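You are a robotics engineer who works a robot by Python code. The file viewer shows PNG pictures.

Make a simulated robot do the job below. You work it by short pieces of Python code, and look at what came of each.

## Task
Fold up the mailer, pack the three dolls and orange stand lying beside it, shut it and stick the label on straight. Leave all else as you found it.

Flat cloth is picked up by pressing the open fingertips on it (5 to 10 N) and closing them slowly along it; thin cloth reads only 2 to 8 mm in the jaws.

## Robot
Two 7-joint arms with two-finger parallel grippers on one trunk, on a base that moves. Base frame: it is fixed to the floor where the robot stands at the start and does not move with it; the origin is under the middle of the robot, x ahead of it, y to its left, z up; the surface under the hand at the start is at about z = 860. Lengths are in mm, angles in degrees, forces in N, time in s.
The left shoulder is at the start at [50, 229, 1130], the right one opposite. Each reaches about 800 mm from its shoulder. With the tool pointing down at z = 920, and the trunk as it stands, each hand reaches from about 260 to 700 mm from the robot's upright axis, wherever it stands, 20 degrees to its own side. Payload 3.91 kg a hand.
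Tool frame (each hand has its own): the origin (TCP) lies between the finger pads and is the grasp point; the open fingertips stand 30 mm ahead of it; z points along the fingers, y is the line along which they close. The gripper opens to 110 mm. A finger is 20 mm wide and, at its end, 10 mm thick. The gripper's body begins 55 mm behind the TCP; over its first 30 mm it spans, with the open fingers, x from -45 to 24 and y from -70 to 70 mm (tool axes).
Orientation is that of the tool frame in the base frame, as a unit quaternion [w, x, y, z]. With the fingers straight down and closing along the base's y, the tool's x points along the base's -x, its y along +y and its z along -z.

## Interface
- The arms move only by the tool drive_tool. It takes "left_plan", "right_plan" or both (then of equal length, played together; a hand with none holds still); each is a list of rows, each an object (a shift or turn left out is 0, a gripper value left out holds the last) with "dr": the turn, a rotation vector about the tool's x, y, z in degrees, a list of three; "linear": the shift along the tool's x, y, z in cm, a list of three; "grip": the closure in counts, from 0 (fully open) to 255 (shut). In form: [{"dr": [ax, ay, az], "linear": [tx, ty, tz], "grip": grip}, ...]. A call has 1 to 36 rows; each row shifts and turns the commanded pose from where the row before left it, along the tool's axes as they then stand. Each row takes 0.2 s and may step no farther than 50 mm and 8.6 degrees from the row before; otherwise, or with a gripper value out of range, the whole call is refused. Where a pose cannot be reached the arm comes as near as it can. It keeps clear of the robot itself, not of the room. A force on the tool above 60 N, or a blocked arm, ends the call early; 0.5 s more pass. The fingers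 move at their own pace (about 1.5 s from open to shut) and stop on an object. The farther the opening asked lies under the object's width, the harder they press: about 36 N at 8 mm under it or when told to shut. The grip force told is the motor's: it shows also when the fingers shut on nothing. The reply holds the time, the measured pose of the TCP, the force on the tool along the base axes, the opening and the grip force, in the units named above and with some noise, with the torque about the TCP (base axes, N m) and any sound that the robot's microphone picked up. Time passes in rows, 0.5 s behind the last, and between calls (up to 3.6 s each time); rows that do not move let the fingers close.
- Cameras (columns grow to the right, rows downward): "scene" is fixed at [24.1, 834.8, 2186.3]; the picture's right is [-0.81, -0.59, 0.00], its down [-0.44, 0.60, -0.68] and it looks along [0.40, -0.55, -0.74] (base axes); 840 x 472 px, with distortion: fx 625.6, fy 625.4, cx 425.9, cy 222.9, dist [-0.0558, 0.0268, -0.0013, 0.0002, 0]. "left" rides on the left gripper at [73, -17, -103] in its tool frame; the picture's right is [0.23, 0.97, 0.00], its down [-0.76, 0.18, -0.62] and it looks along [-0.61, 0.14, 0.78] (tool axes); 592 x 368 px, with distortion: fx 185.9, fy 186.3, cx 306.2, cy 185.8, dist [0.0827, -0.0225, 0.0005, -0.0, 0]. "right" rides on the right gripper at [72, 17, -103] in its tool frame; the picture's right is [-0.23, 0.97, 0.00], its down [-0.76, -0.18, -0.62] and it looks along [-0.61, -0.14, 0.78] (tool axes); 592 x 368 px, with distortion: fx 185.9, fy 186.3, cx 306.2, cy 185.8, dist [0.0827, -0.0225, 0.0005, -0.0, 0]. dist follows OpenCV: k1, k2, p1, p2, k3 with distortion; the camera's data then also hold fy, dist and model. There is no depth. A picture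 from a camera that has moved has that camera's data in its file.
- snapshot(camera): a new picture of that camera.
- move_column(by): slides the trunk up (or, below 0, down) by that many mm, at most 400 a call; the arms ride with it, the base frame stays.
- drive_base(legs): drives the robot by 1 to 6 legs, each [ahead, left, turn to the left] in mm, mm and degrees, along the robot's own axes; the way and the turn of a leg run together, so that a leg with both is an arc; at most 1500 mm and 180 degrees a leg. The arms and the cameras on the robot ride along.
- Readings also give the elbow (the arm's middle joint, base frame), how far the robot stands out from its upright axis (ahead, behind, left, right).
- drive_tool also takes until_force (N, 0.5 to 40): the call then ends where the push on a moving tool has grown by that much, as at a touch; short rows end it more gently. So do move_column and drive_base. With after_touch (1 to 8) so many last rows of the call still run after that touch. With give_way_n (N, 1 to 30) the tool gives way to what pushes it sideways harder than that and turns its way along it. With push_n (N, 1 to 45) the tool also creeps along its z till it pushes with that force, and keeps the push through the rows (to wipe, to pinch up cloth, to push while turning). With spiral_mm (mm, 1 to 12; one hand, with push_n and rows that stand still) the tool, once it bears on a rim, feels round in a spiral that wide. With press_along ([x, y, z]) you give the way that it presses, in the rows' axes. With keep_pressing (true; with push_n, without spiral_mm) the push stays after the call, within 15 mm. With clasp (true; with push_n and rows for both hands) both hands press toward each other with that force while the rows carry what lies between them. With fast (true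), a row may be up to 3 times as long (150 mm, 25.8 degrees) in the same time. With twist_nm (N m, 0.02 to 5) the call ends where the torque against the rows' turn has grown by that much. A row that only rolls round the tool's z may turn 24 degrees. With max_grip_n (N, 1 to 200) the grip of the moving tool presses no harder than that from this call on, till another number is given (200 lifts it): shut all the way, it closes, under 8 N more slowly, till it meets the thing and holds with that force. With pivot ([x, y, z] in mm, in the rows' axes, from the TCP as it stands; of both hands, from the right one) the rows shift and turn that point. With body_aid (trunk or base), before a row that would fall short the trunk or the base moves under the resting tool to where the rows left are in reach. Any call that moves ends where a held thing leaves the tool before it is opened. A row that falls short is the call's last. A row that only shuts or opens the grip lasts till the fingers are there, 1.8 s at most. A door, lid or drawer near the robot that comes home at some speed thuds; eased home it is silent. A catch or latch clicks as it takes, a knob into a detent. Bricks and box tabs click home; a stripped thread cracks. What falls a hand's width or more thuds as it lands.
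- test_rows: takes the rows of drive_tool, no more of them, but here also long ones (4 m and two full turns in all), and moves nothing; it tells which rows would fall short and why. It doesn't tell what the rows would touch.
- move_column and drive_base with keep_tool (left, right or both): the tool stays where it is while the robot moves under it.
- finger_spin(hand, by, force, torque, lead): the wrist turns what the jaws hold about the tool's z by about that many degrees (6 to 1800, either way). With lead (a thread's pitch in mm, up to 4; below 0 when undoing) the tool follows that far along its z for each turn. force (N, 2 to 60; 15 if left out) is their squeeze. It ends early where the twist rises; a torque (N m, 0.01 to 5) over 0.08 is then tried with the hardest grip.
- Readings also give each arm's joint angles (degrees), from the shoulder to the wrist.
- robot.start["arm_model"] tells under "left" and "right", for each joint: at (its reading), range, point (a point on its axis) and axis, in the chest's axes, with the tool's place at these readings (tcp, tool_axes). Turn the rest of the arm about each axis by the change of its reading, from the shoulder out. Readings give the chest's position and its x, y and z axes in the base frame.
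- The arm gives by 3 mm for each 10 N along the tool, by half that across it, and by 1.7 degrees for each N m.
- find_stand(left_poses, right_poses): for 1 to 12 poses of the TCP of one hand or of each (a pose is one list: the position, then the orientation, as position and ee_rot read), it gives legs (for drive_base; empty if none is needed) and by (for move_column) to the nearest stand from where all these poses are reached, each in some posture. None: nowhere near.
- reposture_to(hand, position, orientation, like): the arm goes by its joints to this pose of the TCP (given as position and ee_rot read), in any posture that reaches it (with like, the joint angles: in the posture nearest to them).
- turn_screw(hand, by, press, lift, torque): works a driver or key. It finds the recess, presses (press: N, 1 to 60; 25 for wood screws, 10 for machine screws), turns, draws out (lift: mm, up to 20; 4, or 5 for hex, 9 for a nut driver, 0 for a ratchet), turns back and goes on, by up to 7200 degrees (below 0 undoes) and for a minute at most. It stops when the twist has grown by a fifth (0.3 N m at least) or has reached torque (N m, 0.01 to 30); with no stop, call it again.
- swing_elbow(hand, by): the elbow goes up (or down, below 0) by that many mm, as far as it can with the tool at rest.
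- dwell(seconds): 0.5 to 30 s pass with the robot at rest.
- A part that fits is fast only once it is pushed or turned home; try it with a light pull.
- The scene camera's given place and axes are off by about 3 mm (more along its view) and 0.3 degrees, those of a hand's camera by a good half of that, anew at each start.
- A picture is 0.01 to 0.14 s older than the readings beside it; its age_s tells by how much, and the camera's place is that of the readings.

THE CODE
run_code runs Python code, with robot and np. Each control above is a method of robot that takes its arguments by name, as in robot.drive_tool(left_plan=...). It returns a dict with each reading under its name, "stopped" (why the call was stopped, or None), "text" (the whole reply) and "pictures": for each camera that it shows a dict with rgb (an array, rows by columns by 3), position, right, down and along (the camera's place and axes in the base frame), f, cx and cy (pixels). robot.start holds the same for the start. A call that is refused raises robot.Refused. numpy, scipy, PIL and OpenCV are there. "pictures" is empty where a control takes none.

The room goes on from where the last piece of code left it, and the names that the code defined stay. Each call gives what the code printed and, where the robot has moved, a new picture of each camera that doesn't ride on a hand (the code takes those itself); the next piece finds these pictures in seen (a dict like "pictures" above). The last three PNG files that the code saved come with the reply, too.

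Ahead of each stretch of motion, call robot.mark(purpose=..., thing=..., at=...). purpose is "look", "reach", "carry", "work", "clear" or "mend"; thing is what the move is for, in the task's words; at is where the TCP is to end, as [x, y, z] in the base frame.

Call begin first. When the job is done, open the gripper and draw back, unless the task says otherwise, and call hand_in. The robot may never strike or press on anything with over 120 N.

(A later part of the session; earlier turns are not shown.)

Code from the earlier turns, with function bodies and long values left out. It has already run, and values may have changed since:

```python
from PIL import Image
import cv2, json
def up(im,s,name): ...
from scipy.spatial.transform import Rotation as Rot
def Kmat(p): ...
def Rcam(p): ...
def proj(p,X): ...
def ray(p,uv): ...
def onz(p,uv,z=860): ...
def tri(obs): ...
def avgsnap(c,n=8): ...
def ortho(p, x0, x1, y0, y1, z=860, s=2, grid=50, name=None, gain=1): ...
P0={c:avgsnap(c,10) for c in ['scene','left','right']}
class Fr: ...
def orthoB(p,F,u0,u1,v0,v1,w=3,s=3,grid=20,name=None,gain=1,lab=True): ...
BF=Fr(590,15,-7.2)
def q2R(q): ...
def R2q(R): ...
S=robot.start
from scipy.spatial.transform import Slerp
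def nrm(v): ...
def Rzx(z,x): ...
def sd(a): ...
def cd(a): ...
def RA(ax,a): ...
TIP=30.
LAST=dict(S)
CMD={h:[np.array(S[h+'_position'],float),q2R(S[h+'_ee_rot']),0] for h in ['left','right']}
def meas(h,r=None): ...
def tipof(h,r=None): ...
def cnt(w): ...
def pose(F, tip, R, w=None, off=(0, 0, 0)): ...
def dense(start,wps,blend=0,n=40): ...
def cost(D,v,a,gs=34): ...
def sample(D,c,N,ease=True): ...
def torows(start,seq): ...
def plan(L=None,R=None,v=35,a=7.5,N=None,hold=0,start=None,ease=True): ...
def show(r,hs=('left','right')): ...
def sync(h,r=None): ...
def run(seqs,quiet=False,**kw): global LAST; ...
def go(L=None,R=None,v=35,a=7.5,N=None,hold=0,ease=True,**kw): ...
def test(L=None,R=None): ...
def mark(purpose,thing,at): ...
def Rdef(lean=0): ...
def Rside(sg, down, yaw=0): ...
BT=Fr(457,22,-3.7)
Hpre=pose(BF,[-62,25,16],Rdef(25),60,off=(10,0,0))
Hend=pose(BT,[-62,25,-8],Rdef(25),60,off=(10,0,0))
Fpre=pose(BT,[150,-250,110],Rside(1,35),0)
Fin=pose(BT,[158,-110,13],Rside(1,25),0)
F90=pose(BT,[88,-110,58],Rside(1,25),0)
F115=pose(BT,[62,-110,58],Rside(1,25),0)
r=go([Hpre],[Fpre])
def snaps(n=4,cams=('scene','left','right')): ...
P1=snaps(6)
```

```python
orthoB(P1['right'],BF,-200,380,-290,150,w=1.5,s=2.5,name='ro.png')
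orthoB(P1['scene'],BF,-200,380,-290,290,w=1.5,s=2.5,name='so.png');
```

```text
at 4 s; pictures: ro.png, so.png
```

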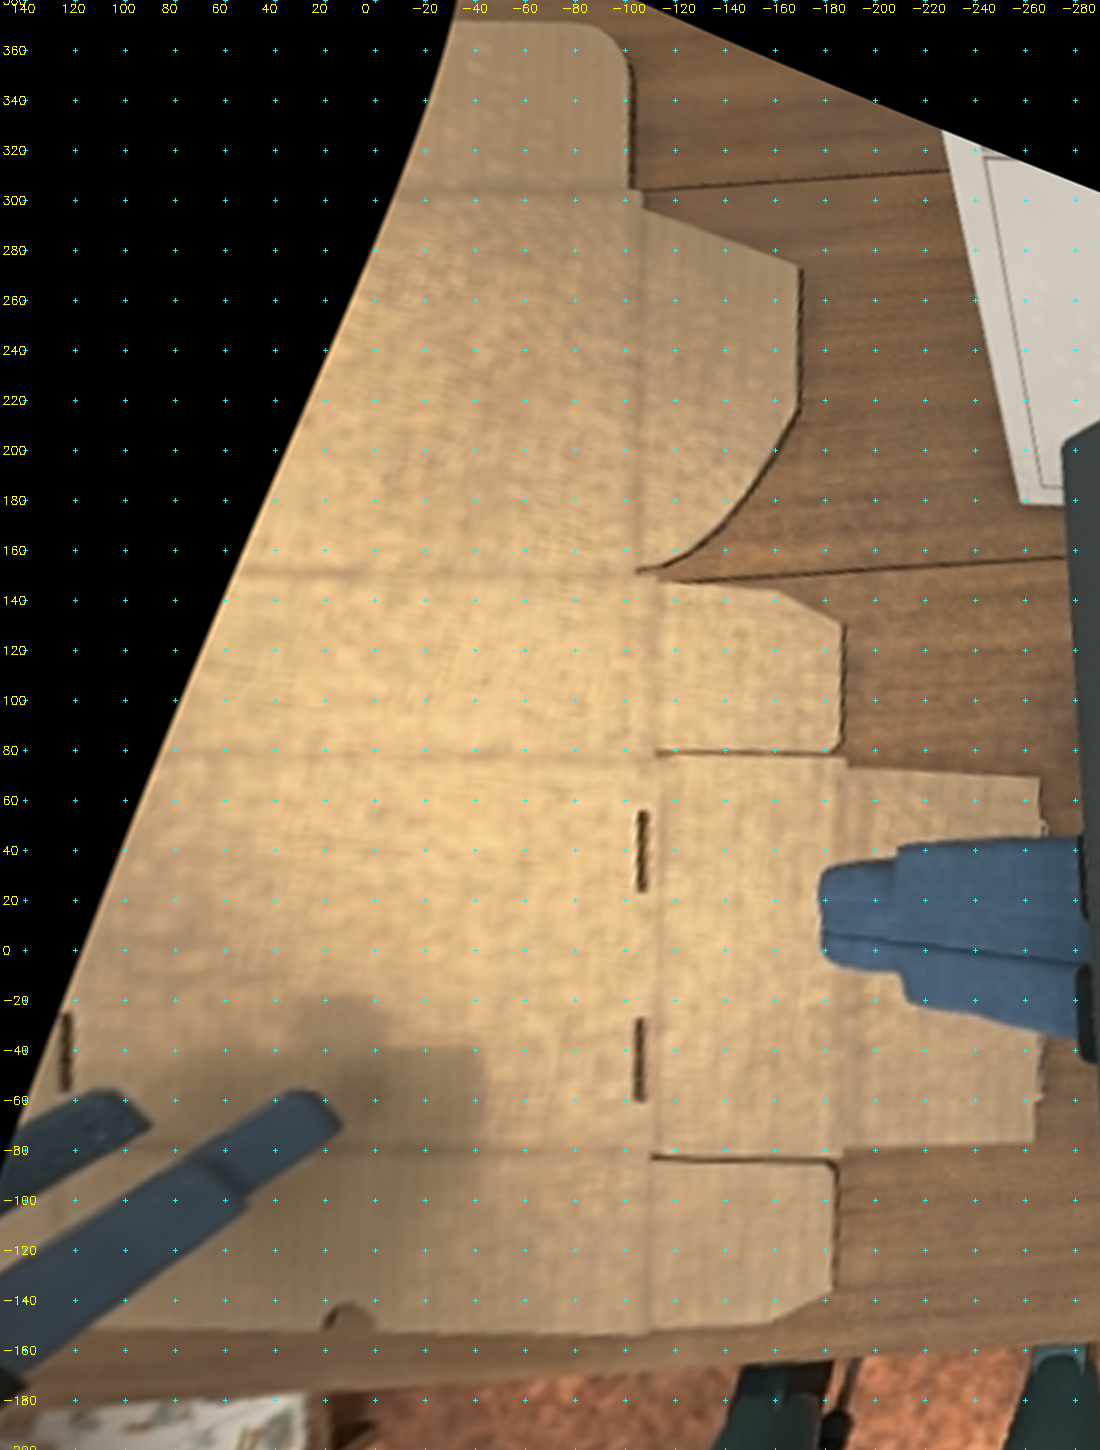

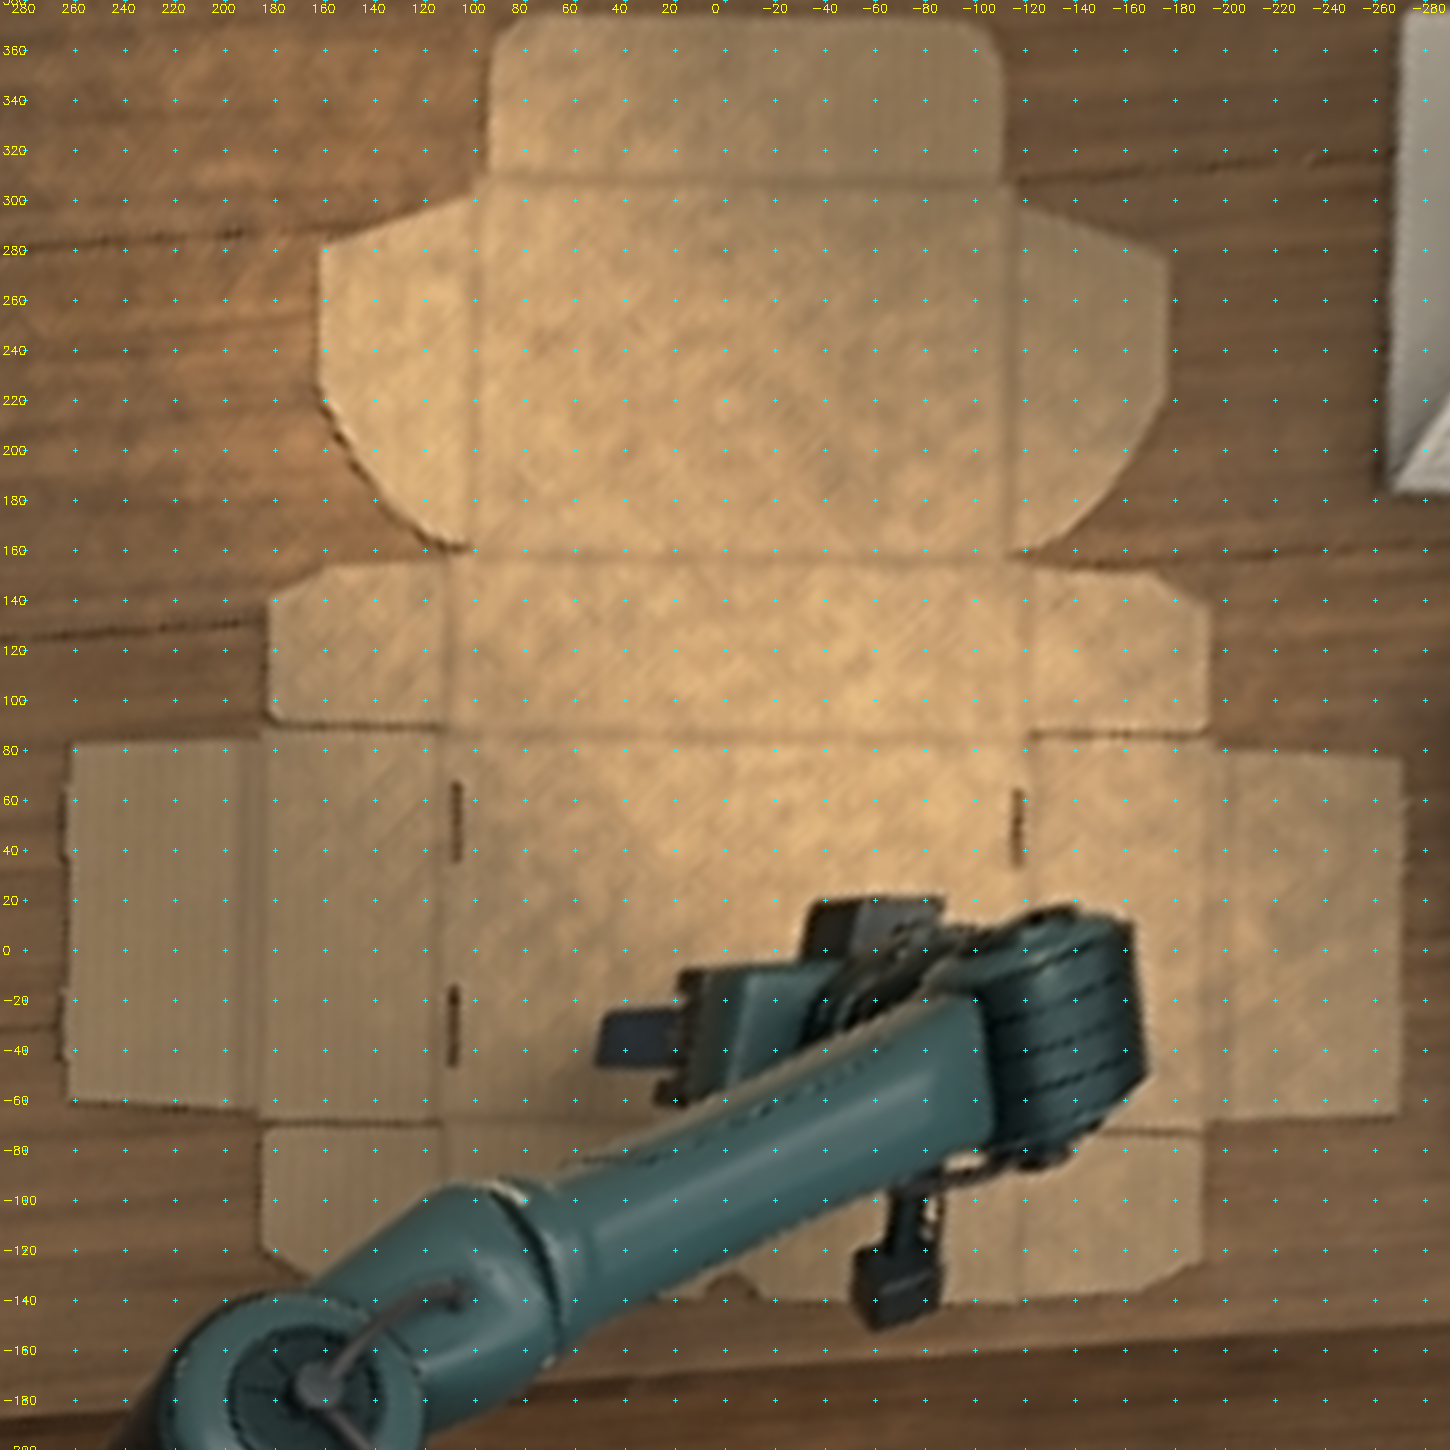

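```python
from scipy.optimize import least_squares
F0=Fr(590,15,-7.2); F1=Fr(590.5,16.5,-7.4)
def o2px(p,F,w,s,u1,v1,xy): return proj(p,F.W([u1-xy[1]/s,v1-xy[0]/s,w]))[0]
raw=[('left',P0['left'],(F0,3,3.2,180,300),[('s2',-1,1,600,648),('s1',-1,1,598,750),('s1',1,-1,1319,400),('s2',1,-1,1317,501),('s2',-1,-1,1315,659),('s1',-1,-1,1313,760),('c',1,1,112,336),('c',-1,1,106,793),('e1',-1,1,353,982),('e2',-1,1,583,823),('e2',1,-1,1331,330),('fw',-1,1,582,1042),('e1',1,1,365,153)]),
('right',P0['right'],(F0,3,3,70,300),[('s2',-1,1,548,278),('s1',-1,1,545,376),('s2',-1,-1,1232,288),('s1',-1,-1,1229,386),('s2',1,-1,1234,136),('c',-1,-1,1697,433),('e1',-1,1,313,594),('e1',-1,-1,1458,609),('e2',-1,1,535,440),('e2',-1,-1,1241,450),('fw',-1,-1,1237,663)]),
('left',P1['left'],(F1,1.5,3,100,280),[('s2',-1,1,507,370),('s1',-1,1,506,467),('s1',1,-1,1188,131),('s2',1,-1,1187,228),('s2',-1,-1,1185,378),('s1',-1,-1,1184,472),('c',-1,1,39,507),('e2',-1,1,494,535),('e2',-1,-1,1192,541),('fw',-1,1,493,743)]),
('right',P1['right'],(F1,1.5,2.5,380,150),[('s1',1,-1,643,811),('s2',1,-1,642,892),('s2',-1,-1,640,1018),('s1',-1,-1,639,1102),('s2',-1,1,67,1012),('s1',-1,1,65,1092),('c',1,-1,1040,779),('c',-1,-1,1034,1142),('e1',1,-1,843,624),('e1',-1,-1,832,1297),('e2',1,-1,656,752),('e2',-1,-1,651,1157),('d',1,-1,800,265),('fw',-1,-1,650,1333)]),
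('scene',P1['scene'],(F1,1.5,2.5,380,290),[('s1',1,1,457,782),('s2',1,1,456,863),('s2',-1,1,454,986),('s1',-1,1,453,1067),('s1',1,-1,1018,789),('s2',1,-1,1017,869),('c',1,1,70,743),('c',-1,1,67,1100),('c',1,-1,1402,759),('c',-1,-1,1398,1114),('d',1,1,320,246),('d',1,-1,1169,259),('e1',1,1,267,602),('e1',1,-1,1210,608),('e1',-1,1,262,1250),('e1',-1,-1,1203,1261)])]
OBS=[(c,p,[(n,su,sv,o2px(p,*a,(x,y))) for n,su,sv,x,y in L]) for c,p,a,L in raw]
names=['s1','s2','c','e1','e2','fw','d']; g0=np.array([[56,112],[24,112],[71,267],[129,188],[78,116],[148,115],[270,169]],float)
def corr(p,c6):
    Rc=Rcam(p); q=dict(p); q['position']=np.asarray(p['position'])+Rc.T@c6[:3]
    Rn=Rot.from_rotvec(np.radians(c6[3:])).as_matrix()@Rc; q['right'],q['down'],q['along']=Rn; return q
def res(x,zfix=None):
    F=Fr(x[0],x[1],x[2],x[3]); g=x[4:18].reshape(7,2); C=dict(left=x[18:24],right=x[24:30],scene=x[30:36]); out=[]
    for i,(c,p,L) in enumerate(OBS):
        e=x[36+6*i:42+6*i]
        q=corr(p,C[c]+e)
        for n,su,sv,uv in L:
            k=names.index(n); out+=list((proj(q,F.W([su*g[k,0],sv*g[k,1],0]))[0]-uv)/0.4)
        out+=list(e/np.array([.3,.3,.3,.06,.06,.06])*(1 if c!='scene' else 10))
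    out+=list(C['left']/[1.8,1.8,2.5,.2,.2,.2])+list(C['right']/[1.8,1.8,2.5,.2,.2,.2])+list(C['scene']/[3,3,6,.3,.3,.3])
    if zfix: out.append((x[3]-zfix)/0.3)
    return np.array(out)
x0=np.r_[590,16,-7.4,861.5,g0.ravel(),np.zeros(18+30)]
sol=least_squares(res,x0); x=sol.x
np.set_printoptions(suppress=True,precision=2,linewidth=160)
print(x[:4],dict(zip(names,x[4:18].reshape(7,2).round(1).tolist())));print(x[18:36].reshape(3,6)); print(np.sqrt(np.mean(sol.fun**2)), np.sqrt(np.diag(np.linalg.inv(sol.jac.T@sol.jac)))[:4])
CAL=dict(left=x[18:24],right=x[24:30],scene=x[30:36])
```

```text
[590.72  15.94  -8.01 863.74] {'s1': [56.3, 112.2], 's2': [24.6, 112.3], 'c': [70.8, 265.8], 'e1': [129.8, 188.0], 'e2': [78.4, 115.9], 'fw': [147.5, 116.1], 'd': [269.1, 169.9]}
[[ 1.45  2.79  0.94 -0.24  0.15 -0.04]
 [ 0.82  1.18  4.79 -0.08  0.01  0.08]
 [-0.12  1.3  -2.92  0.13 -0.12  0.1 ]]
0.6015882856486614 [0.66 0.8  0.1  1.05]
at 4 s; pictures: none, as the robot has not moved
```

```python
def snaps(n=4,cams=('scene','left','right')): return {c:corr(avgsnap(c,n),CAL[c]) for c in cams}
E=[onz(corr(P1['right'],CAL['right']),o2px(P1['right'],F1,1.5,2.5,380,150,xy),862)[0] for xy in [(150,1400),(300,1391),(700,1367),(1090,1343)]]
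E+=[onz(corr(P1['scene'],CAL['scene']),o2px(P1['scene'],F1,1.5,2.5,380,290,xy),862)[0] for xy in [(5,1419),(600,1380),(1000,1353),(1440,1322)]]
E=np.array(E); print(E); k=np.polyfit(E[:,1],E[:,0],1); print(k,np.degrees(np.arctan(k[0])),E[:,0]-np.polyval(k,E[:,1]))
BF.set(590.7,15.9,-8.0,862)
T=pose(BF,[-62,25,-3],Rdef(25),60,off=(10,0,0))
mark('reach','mailer',T[0])
r=go([T],v=4,ease=False,until_force=5)
p,R=meas('left'); print('contact edge',p+R@np.array([10,0,30]))
```

```text
[[ 426.78  120.62  862.  ]
 [ 422.84   61.7   862.  ]
 [ 412.34  -95.19  862.  ]
 [ 402.37 -247.88  862.  ]
 [ 435.07  329.33  862.  ]
 [ 419.88   91.49  862.  ]
 [ 409.97  -68.45  862.  ]
 [ 399.59 -244.44  862.  ]]
[  0.06 416.51] 3.502989027082216 [ 2.89  2.55  1.66  1.03 -1.6  -2.23 -2.35 -1.96]
t 5.7 stopped: stopped in row 5 (left hand): the force on the tool changed by as much as was asked; the commanded pose now lies on the row's line, as far along as the tool got {}
left tipB [-52.9  24.8   5.8] err [-0.  -0.3  4.6] rot 0.4 F [-0.3, 1.4, 0.9] w 59.8 gf 0.1 q [81.3, 24.3, -90.3, 95.6, -121.2, 76.4, -112.8]
right tipB [  35.1 -250.6  107.9] err [ 0.  -0.  -0.1] rot 0.2 F [-1.0, -0.2, 0.1] w 0.0 gf 27.9 q [73.9, 43.7, -62.8, 53.4, -54.7, 85.2, -79.9]
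  > left joints allow a turn about the tool's z of: [70.0, -320.0]
  > stopped in row 5 (left hand): the force on the tool changed by as much as was asked; the commanded pose now lies on the row's line, as far along as the tool got
contact edge [532.79  48.98 863.59]
at 6 s; pictures: scene
```

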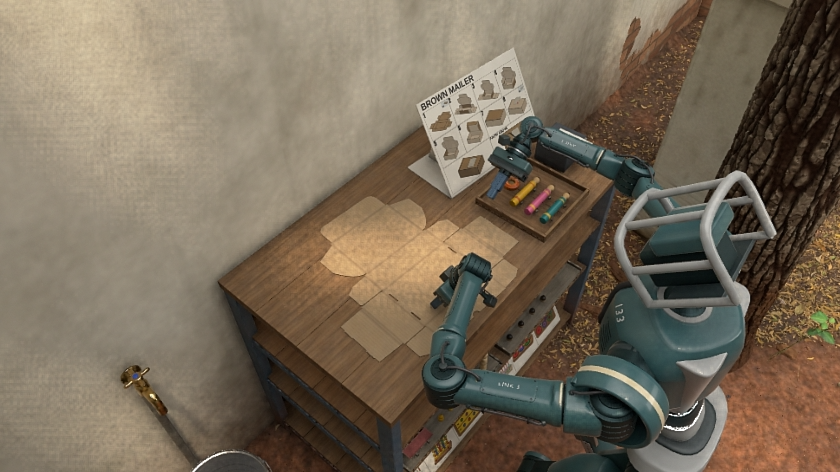

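```python
BT=Fr(460,22,-3.6,862)
A=pose(BF,[-62,25,-0.6],Rdef(25),60,off=(10,0,0))
B1=pose(BT,[-42,25,-0.6],Rdef(25),60,off=(10,0,0))
B2=pose(BT,[-62,25,-1.5],Rdef(25),60,off=(10,0,0))
mark('work','mailer',B2[0])
s1=plan([A],N=2); st=dict(CMD); st['left']=s1['left'][-1]
s2=plan([B1,B2],v=13,start=st)
r=run({'left':s1['left']+s2['left']}); print(r['left_ft_torque'])
BF.set(460,22,-3.6,862)
P2=snaps(4)
up(P2['left']['rgb'],2.5,'l.png'); up(P2['right']['rgb'],2.5,'r.png')
orthoB(P2['scene'],BF,-200,380,-290,290,w=1.5,s=2.5,name='so.png');
```

```text
t 9.0 stopped: None {}
left tipB [-184.9   10.2    3.6] err [0.2 1.4 0.8] rot 0.2 F [1.7, 0.4, 5.3] w 59.8 gf 0.1 q [79.3, 28.2, -92.9, 123.6, -127.4, 89.8, -87.3]
right tipB [  35.1 -250.5  108. ] err [ 0.   0.1 -0. ] rot 0.2 F [0.8, -0.5, 0.5] w 0.0 gf 27.7 q [73.9, 43.7, -62.8, 53.4, -54.7, 85.2, -79.9]
  > left joints allow a turn about the tool's z of: [120.0, -290.0]
[0.0, -0.11, 0.06]
at 9 s; pictures: scene, l.png, r.png, so.png
```

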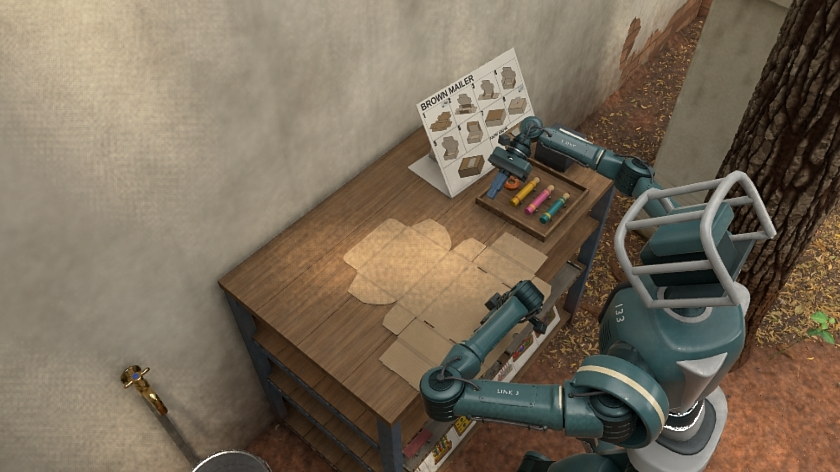

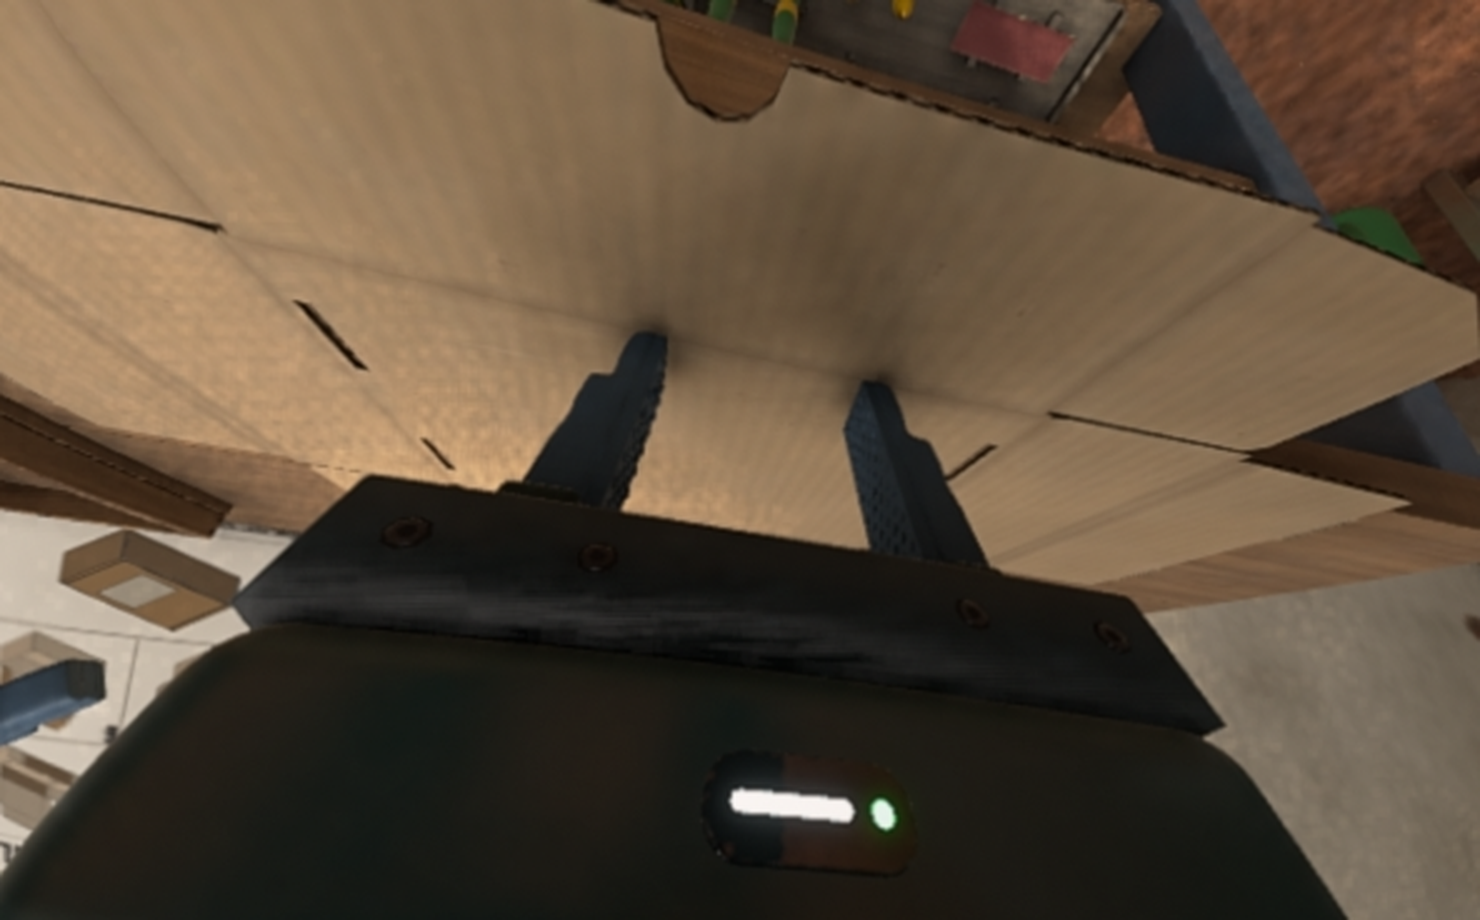

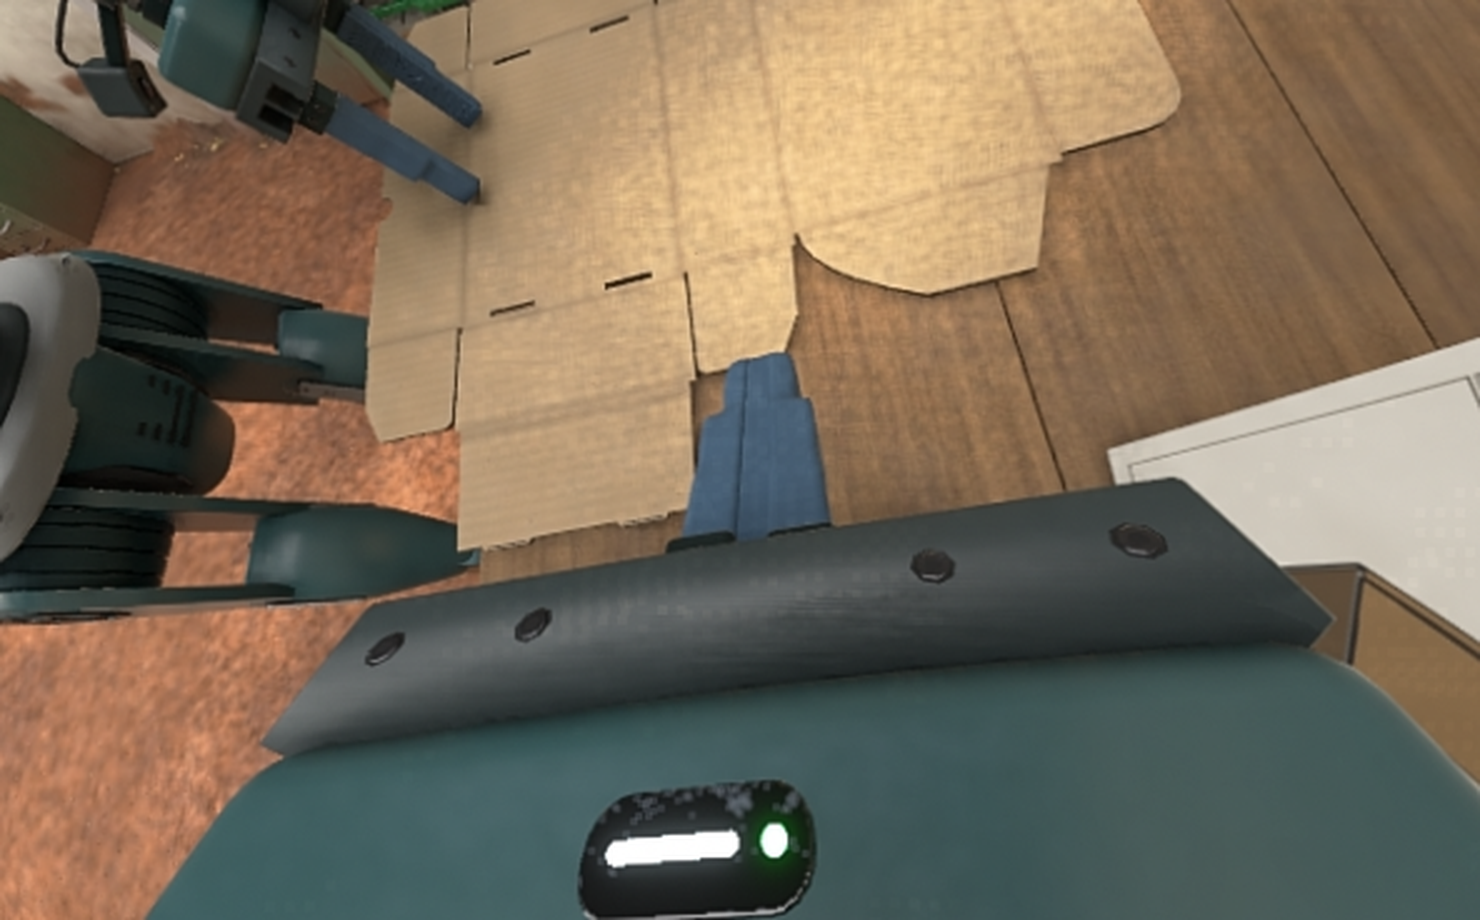

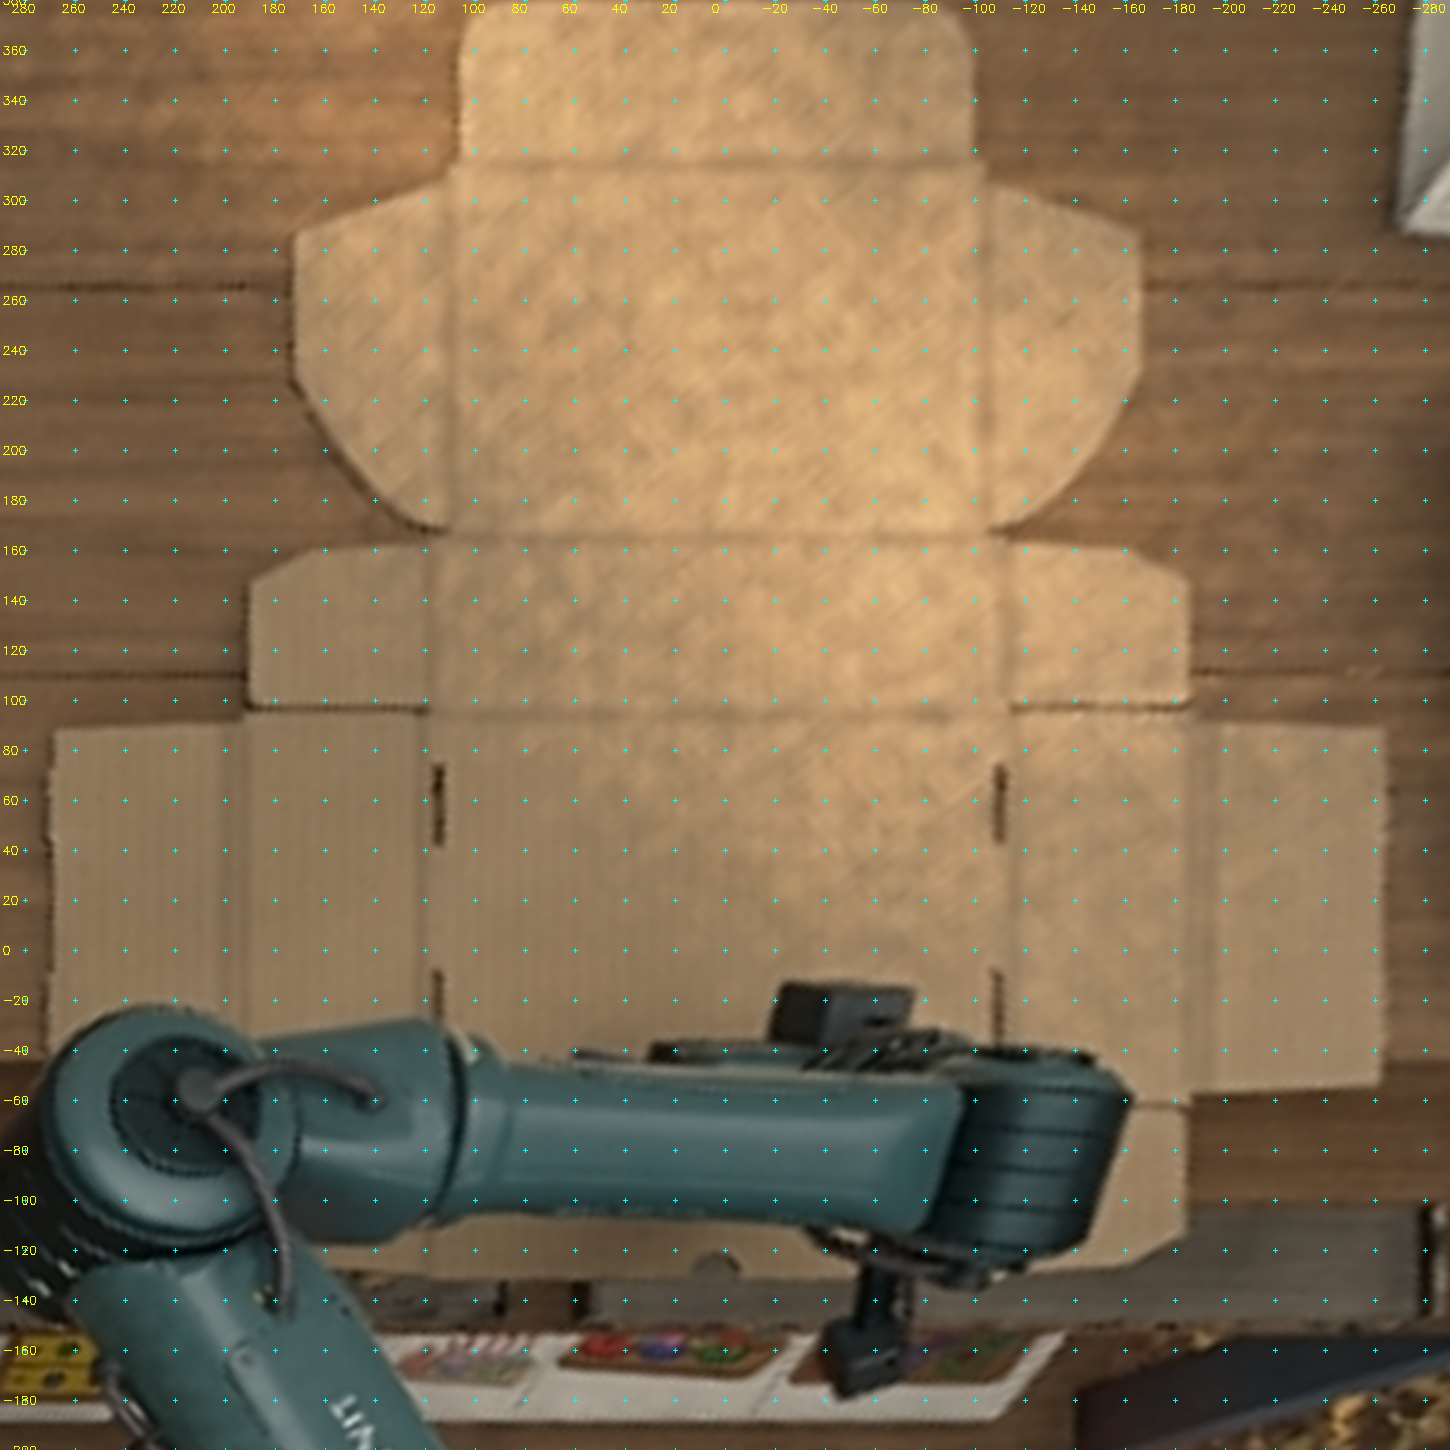

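```python
U0=77.;V0=118.3;UL=148.;UT=298.;VE=115.3;VD=105.;V1=189.5;V2=196.3;V3=265.8
PAN={}
def addp(n,par,pt,ax,poly): PAN[n]=(par,np.array([*pt,0.]),np.array([*ax,0.]),np.array([[a,b,0.] for a,b in poly]))
addp('base',None,(0,0),(1,0),[(-U0,-V0),(U0,-V0),(U0,V0),(-U0,V0)])
addp('front','base',(-U0,0),(0,1),[(-U0,-116),(-147.5,-116),(-147.5,116),(-U0,116)])
addp('back','base',(U0,0),(0,-1),[(U0,-116),(UL,-116),(UL,116),(U0,116)])
addp('lid','back',(UL,0),(0,-1),[(UL,-VD),(UT,-VD),(UT,VD),(UL,VD)])
addp('tuck','lid',(UT,0),(0,-1),[(UT,-102.5),(346,-102.5),(359,-97),(365,-84),(365,84),(359,97),(346,102.5),(UT,102.5)])
for s,n in ((1,'L'),(-1,'R')):
    addp('out'+n,'base',(0,s*V0),(s,0),[(-77.5,s*V0),(-77.5,s*V1),(77.5,s*V1),(77.5,s*V0)])
    addp('rim'+n,'out'+n,(0,s*V1),(s,0),[(-73.5,s*V1),(-73.5,s*V2),(73.5,s*V2),(73.5,s*V1)])
    addp('in'+n,'rim'+n,(0,s*V2),(s,0),[(-73.5,s*V2),(-70.8,s*V3),(70.8,s*V3),(73.5,s*V2)])
    for t,m,par in ((-1,'ef','front'),(1,'eb','back')):
        addp(m+n,par,(0,s*VE),(s,0),[(t*79.3,s*VE),(t*79.3,s*185),(t*82,s*188),(t*129.8,s*188),(t*142.5,s*163),(t*146,s*VE)])
    addp('dust'+n,'lid',(0,s*VD),(s,0),[(150,s*VD),(153,s*120),(166,s*138),(190,s*158),(213,s*170),(269,s*170),(292,s*VD)])
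ST={k:0. for k in PAN}; ST.update(x=475.,y=24.,a=-3.6,z=863.6,pitch=0.,roll=0.,pu=-57.)
def TT(st):
    T={}
    Rb=RA([0,0,1],st['a']); Rp=RA([0,-1,0],st['pitch'])@RA([1,0,0],st['roll']); pv=np.array([st['pu'],0,-1.5])
    T['base']=(Rb@Rp,np.array([st['x'],st['y'],st['z']])+Rb@(pv-Rp@pv))
    for n,(par,pt,ax,poly) in PAN.items():
        if par is None: continue
        Rq,tq=T[par]; Rh=RA(ax,st[n]); T[n]=(Rq@Rh,tq+Rq@(pt-Rh@pt))
    return T
def PT(st,n,u,v,w=0,T=None):
    R,t=(T or TT(st))[n]; return R@np.array([u,v,w],float)+t
def overlay(p,st,s=2.5,crop=None,name=None,gain=1,extra=None,only=None):
    im=p['rgb']; x0,y0,x1,y1=crop or (0,0,im.shape[1],im.shape[0])
    im=np.array(Image.fromarray(np.clip(im[y0:y1,x0:x1]*float(gain),0,255).astype(np.uint8)).resize((int((x1-x0)*s),int((y1-y0)*s)),Image.LANCZOS))
    def line(a,b,col):
        uv=proj(p,np.linspace(a,b,16)); ok=uv[:,0]>-900
        q=((uv-[x0,y0]+.5)*s*8).astype(int)
        for i in range(15):
            if ok[i] and ok[i+1] and i%3!=2: cv2.line(im,tuple(q[i]),tuple(q[i+1]),col,1,cv2.LINE_AA,3)
    if st is not None:
        T=TT(st)
        for n,(par,pt,ax,poly) in PAN.items():
            if only and n not in only: continue
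            W=poly@T[n][0].T+T[n][1]
            for i in range(len(W)): line(W[i],W[(i+1)%len(W)],(0,255,255))
        for su in (1,-1):
            for sv in (1,-1): line(PT(st,'base',su*24.6,sv*112.2,T=T),PT(st,'base',su*56.3,sv*112.2,T=T),(0,255,0))
    for a,b in (extra or []): line(np.array(a,float),np.array(b,float),(255,0,255))
    if name: Image.fromarray(im).save(name)
    return im
def px(xy,s=2.5,crop=(0,0)): return np.array(xy,float)/s-.5+np.array(crop[:2])
def fit(st,keys,obs,prior=30.):
    # obs: (picture, panel,u,v, pixel)
    def f(x):
        s=dict(st); s.update(zip(keys,x)); T=TT(s)
        return np.r_[np.concatenate([proj(p,PT(s,n,u,v,T=T))[0]-uv for p,n,u,v,uv in obs]),(x-np.array([st[k] for k in keys]))/prior]
    so=least_squares(f,[st[k] for k in keys],loss='soft_l1'); s=dict(st); s.update(zip(keys,so.x))
    print({k:round(float(s[k]),1) for k in keys},'res',so.fun[:2*len(obs)].round(1)); return s
l,rr=P2['left'],P2['right']
ob=[(l,'base',-56.3,-112.2,px((299,301))),(l,'base',-24.6,-112.2,px((364,368))),(l,'base',24.6,-112.2,px((424,438))),(l,'base',56.3,-112.2,px((452,468))),(l,'base',-56.3,112.2,px((995,446))),(l,'base',-78.4,115.9,px((1051,414))),(l,'base',-78.4,-115.9,px((220,229))),(l,'front',-147.5,116,px((1320,212))),
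(rr,'base',-56.3,-112.2,px((491,314))),(rr,'base',-24.6,-112.2,px((535,303))),(rr,'base',24.6,-112.2,px((605,287))),(rr,'base',56.3,-112.2,px((651,275))),(rr,'base',-56.3,112.2,px((494,63))),(rr,'base',-24.6,112.2,px((530,52))),(rr,'base',24.6,112.2,px((590,30))),(rr,'base',56.3,112.2,px((628,18))),(rr,'dustR',269,-170,px((1036,267))),(rr,'lid',UT,-VD,px((1063,161))),(rr,'lid',149,-VD,px((798,235)))]
ST=fit(ST,['x','y','a','pitch','back','lid','front'],ob)
EDGE=[([416.5+.063*-400,-400,862],[416.5+.063*380,380,862])]
overlay(l,ST,name='l.png',extra=EDGE);overlay(rr,ST,name='r.png',extra=EDGE);overlay(P2['scene'],ST,s=5,crop=(320,190,620,420),name='s.png',extra=EDGE);
p,R=meas('left'); Rb,tb=TT(ST)['base']; print((p+R@np.array([10,0,30])-tb)@Rb)
```

```text
{'x': 477.8, 'y': 23.5, 'a': -3.5, 'pitch': 1.3, 'back': -5.3, 'lid': 4.4, 'front': 0.4} res [ 1.5 -1.1 -0.2 -0.2  0.4 -0.1  0.2  0.6 -0.7 -1.6 -1.3 -1.4  2.7 -0.8  0.2 -0.2  0.   0.8  0.1  0.9  0.2  0.2  0.4  0.3  0.2  0.6  0.5 -0.   0.   0.5  0.4
 -0.3  0.7  2.2 -0.4 -0.7 -0.9 -0.1]
[-79.4   23.88  -1.8 ]
at 9 s; pictures: l.png, r.png, s.png
```

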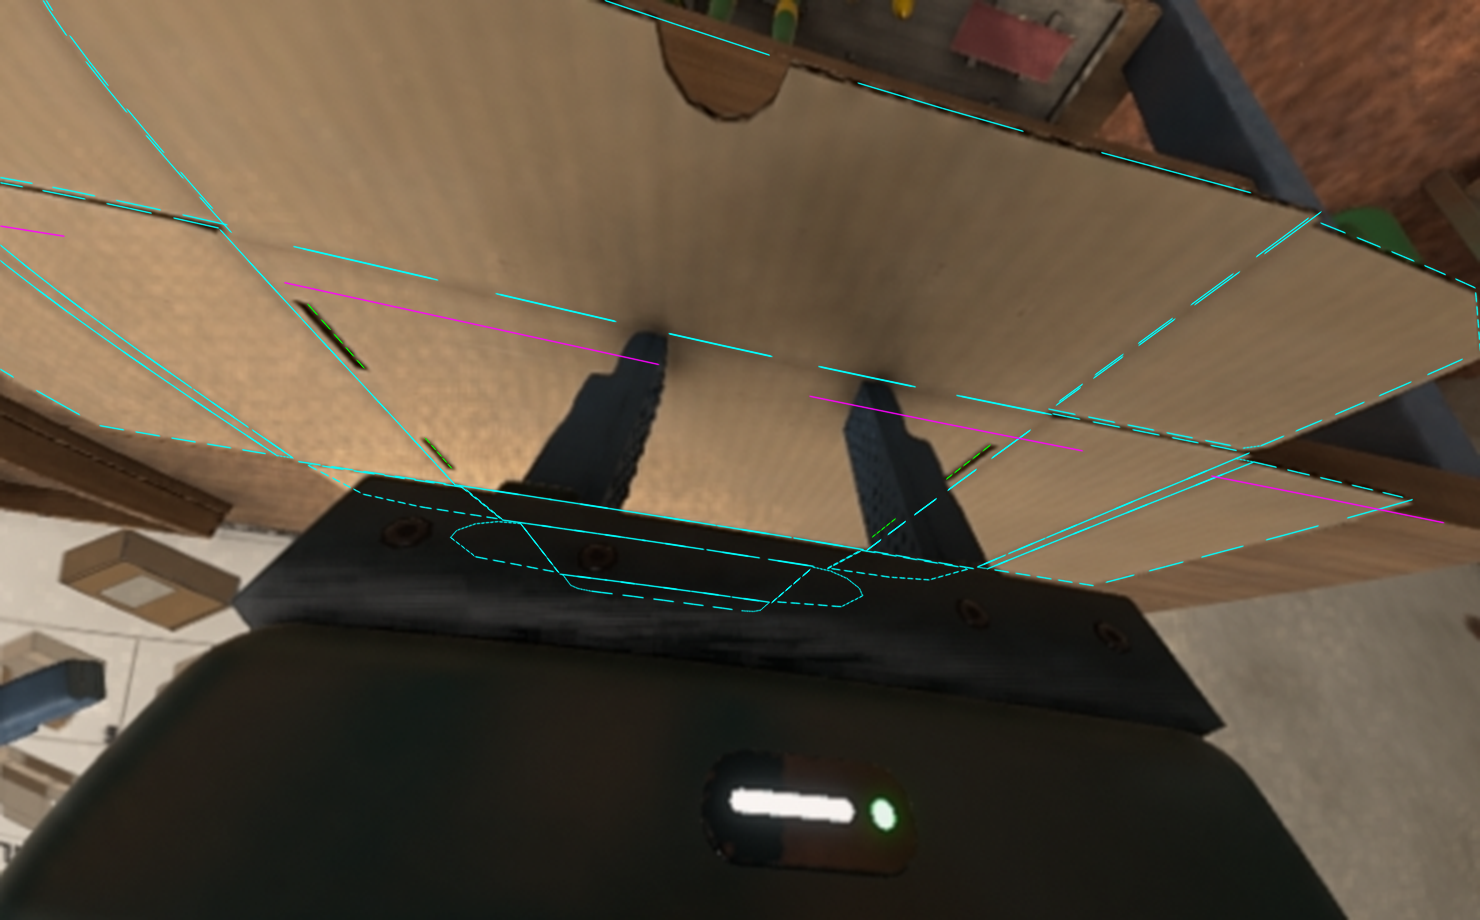

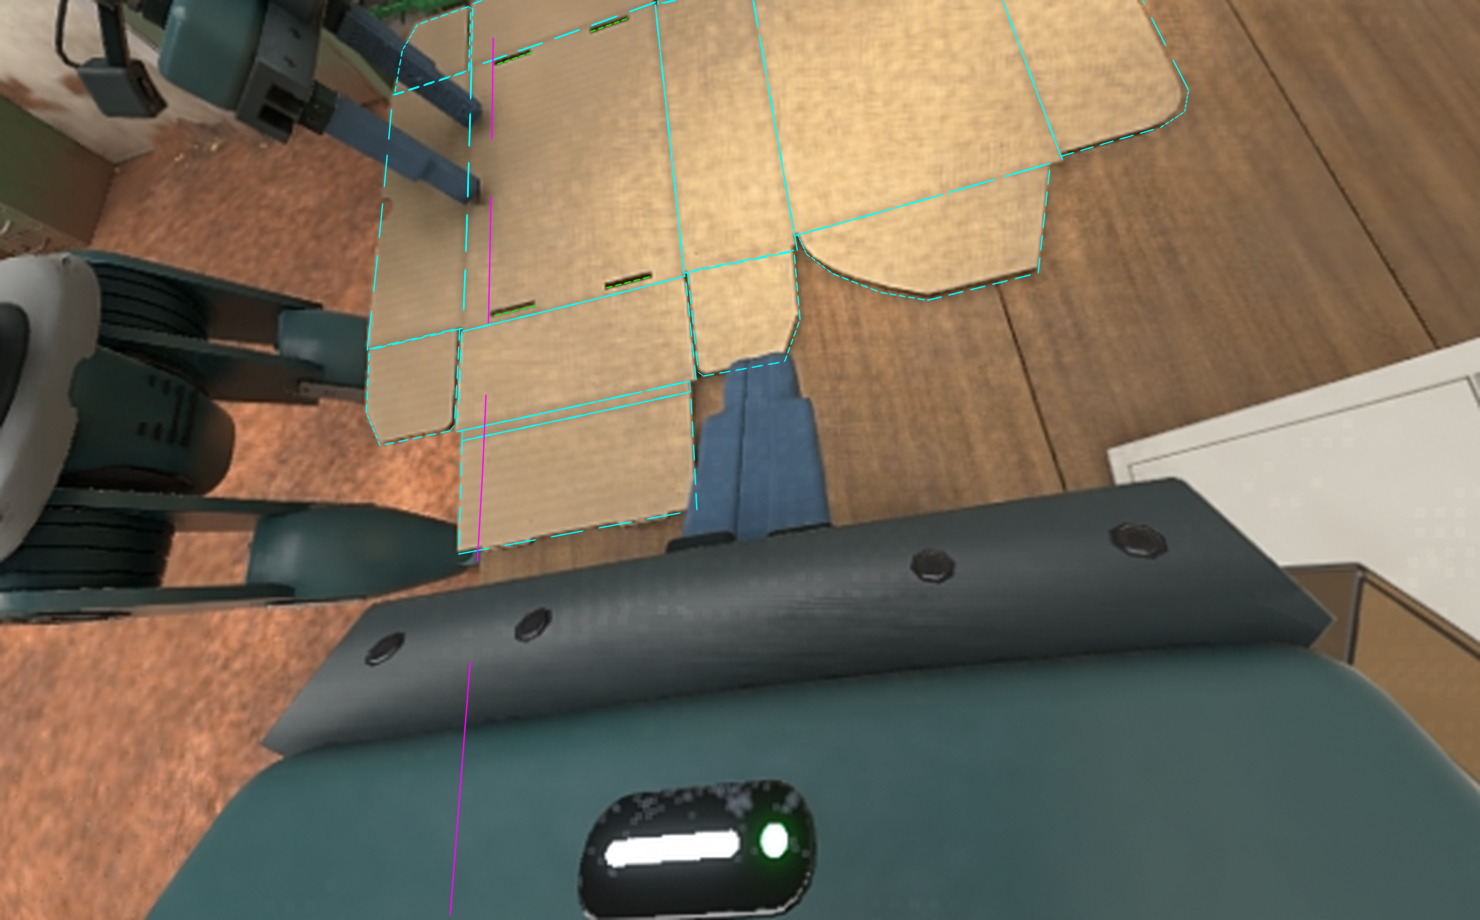

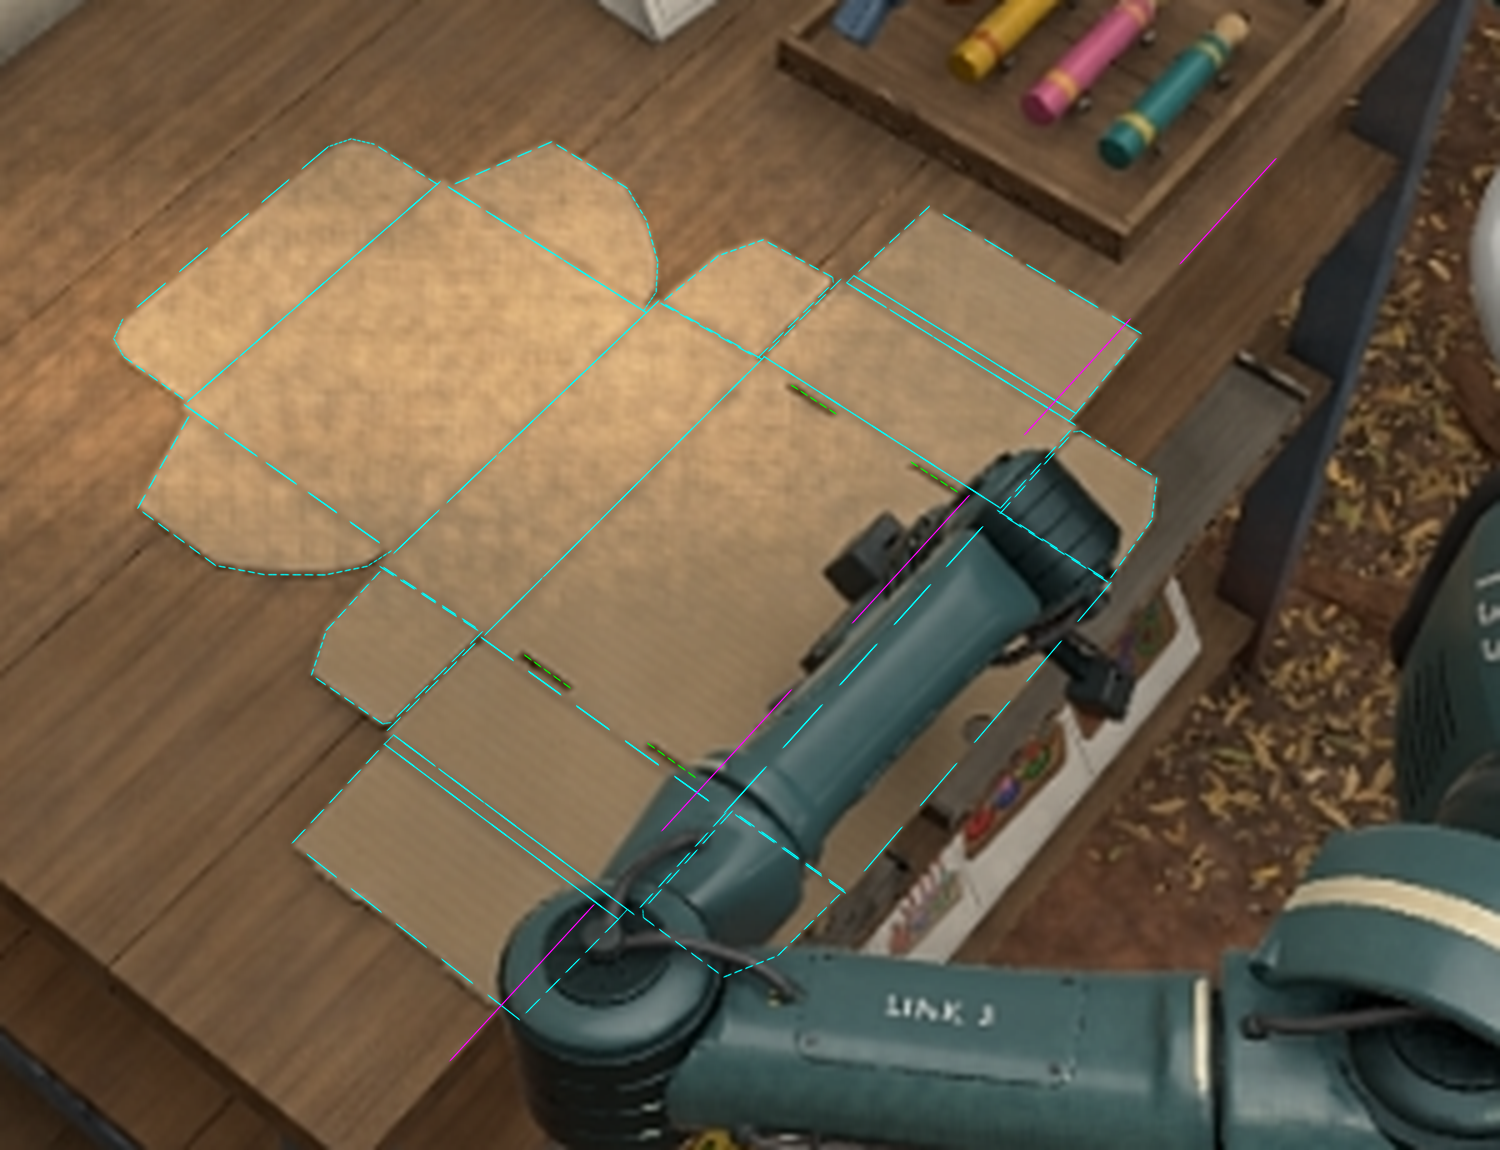

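```python
BF.set(477.8,23.5,-3.5,862)
p,R=CMD['left'][0],CMD['left'][1]; c0=BF.B(p+R@np.array([10,0,30])); print(c0)
H1=pose(BF,[c0[0]+0.6,c0[1],-4.5],Rdef(26.5),60,off=(10,0,0))
H2=pose(BF,[c0[0]+2.0,c0[1],-7.6],Rdef(28),60,off=(10,0,0))
F2=pose(BF,[146,-220,68],Rside(1,27),0)
mark('work','mailer',H2[0])
r=go([H1,H2],[F2],N=8); print(r['left_ft_torque'])
P3=snaps(4)
s=dict(ST); s.update(pitch=21,back=-30,lid=0,pu=-60)
overlay(P3['left'],None,name='l.png');overlay(P3['right'],s,name='r.png');overlay(P3['scene'],s,s=5,crop=(320,170,620,420),name='s.png');
```

```text
[-79.63  22.52  -1.5 ]
t 10.8 stopped: None {}
left tipB [-70.7  23.   -1.7] err [-1.7  0.6  1.3] rot 0.4 F [-2.8, 2.3, 6.8] w 59.8 gf 0.0 q [78.5, 27.9, -94.7, 124.6, -131.6, 89.7, -85.6]
right tipB [ 144.8 -221.2   69.1] err [-1.3 -1.1  1. ] rot 0.2 F [0.0, 0.5, 0.7] w 0.0 gf 28.1 q [68.9, 35.9, -60.1, 42.6, -50.7, 83.8, -88.6]
  > left joints allow a turn about the tool's z of: [130.0, -290.0]
  > right joints allow a turn about the tool's z of: [270.0, -80.0]
[0.03, 0.03, 0.08]
at 11 s; pictures: scene, l.png, r.png, s.png
```

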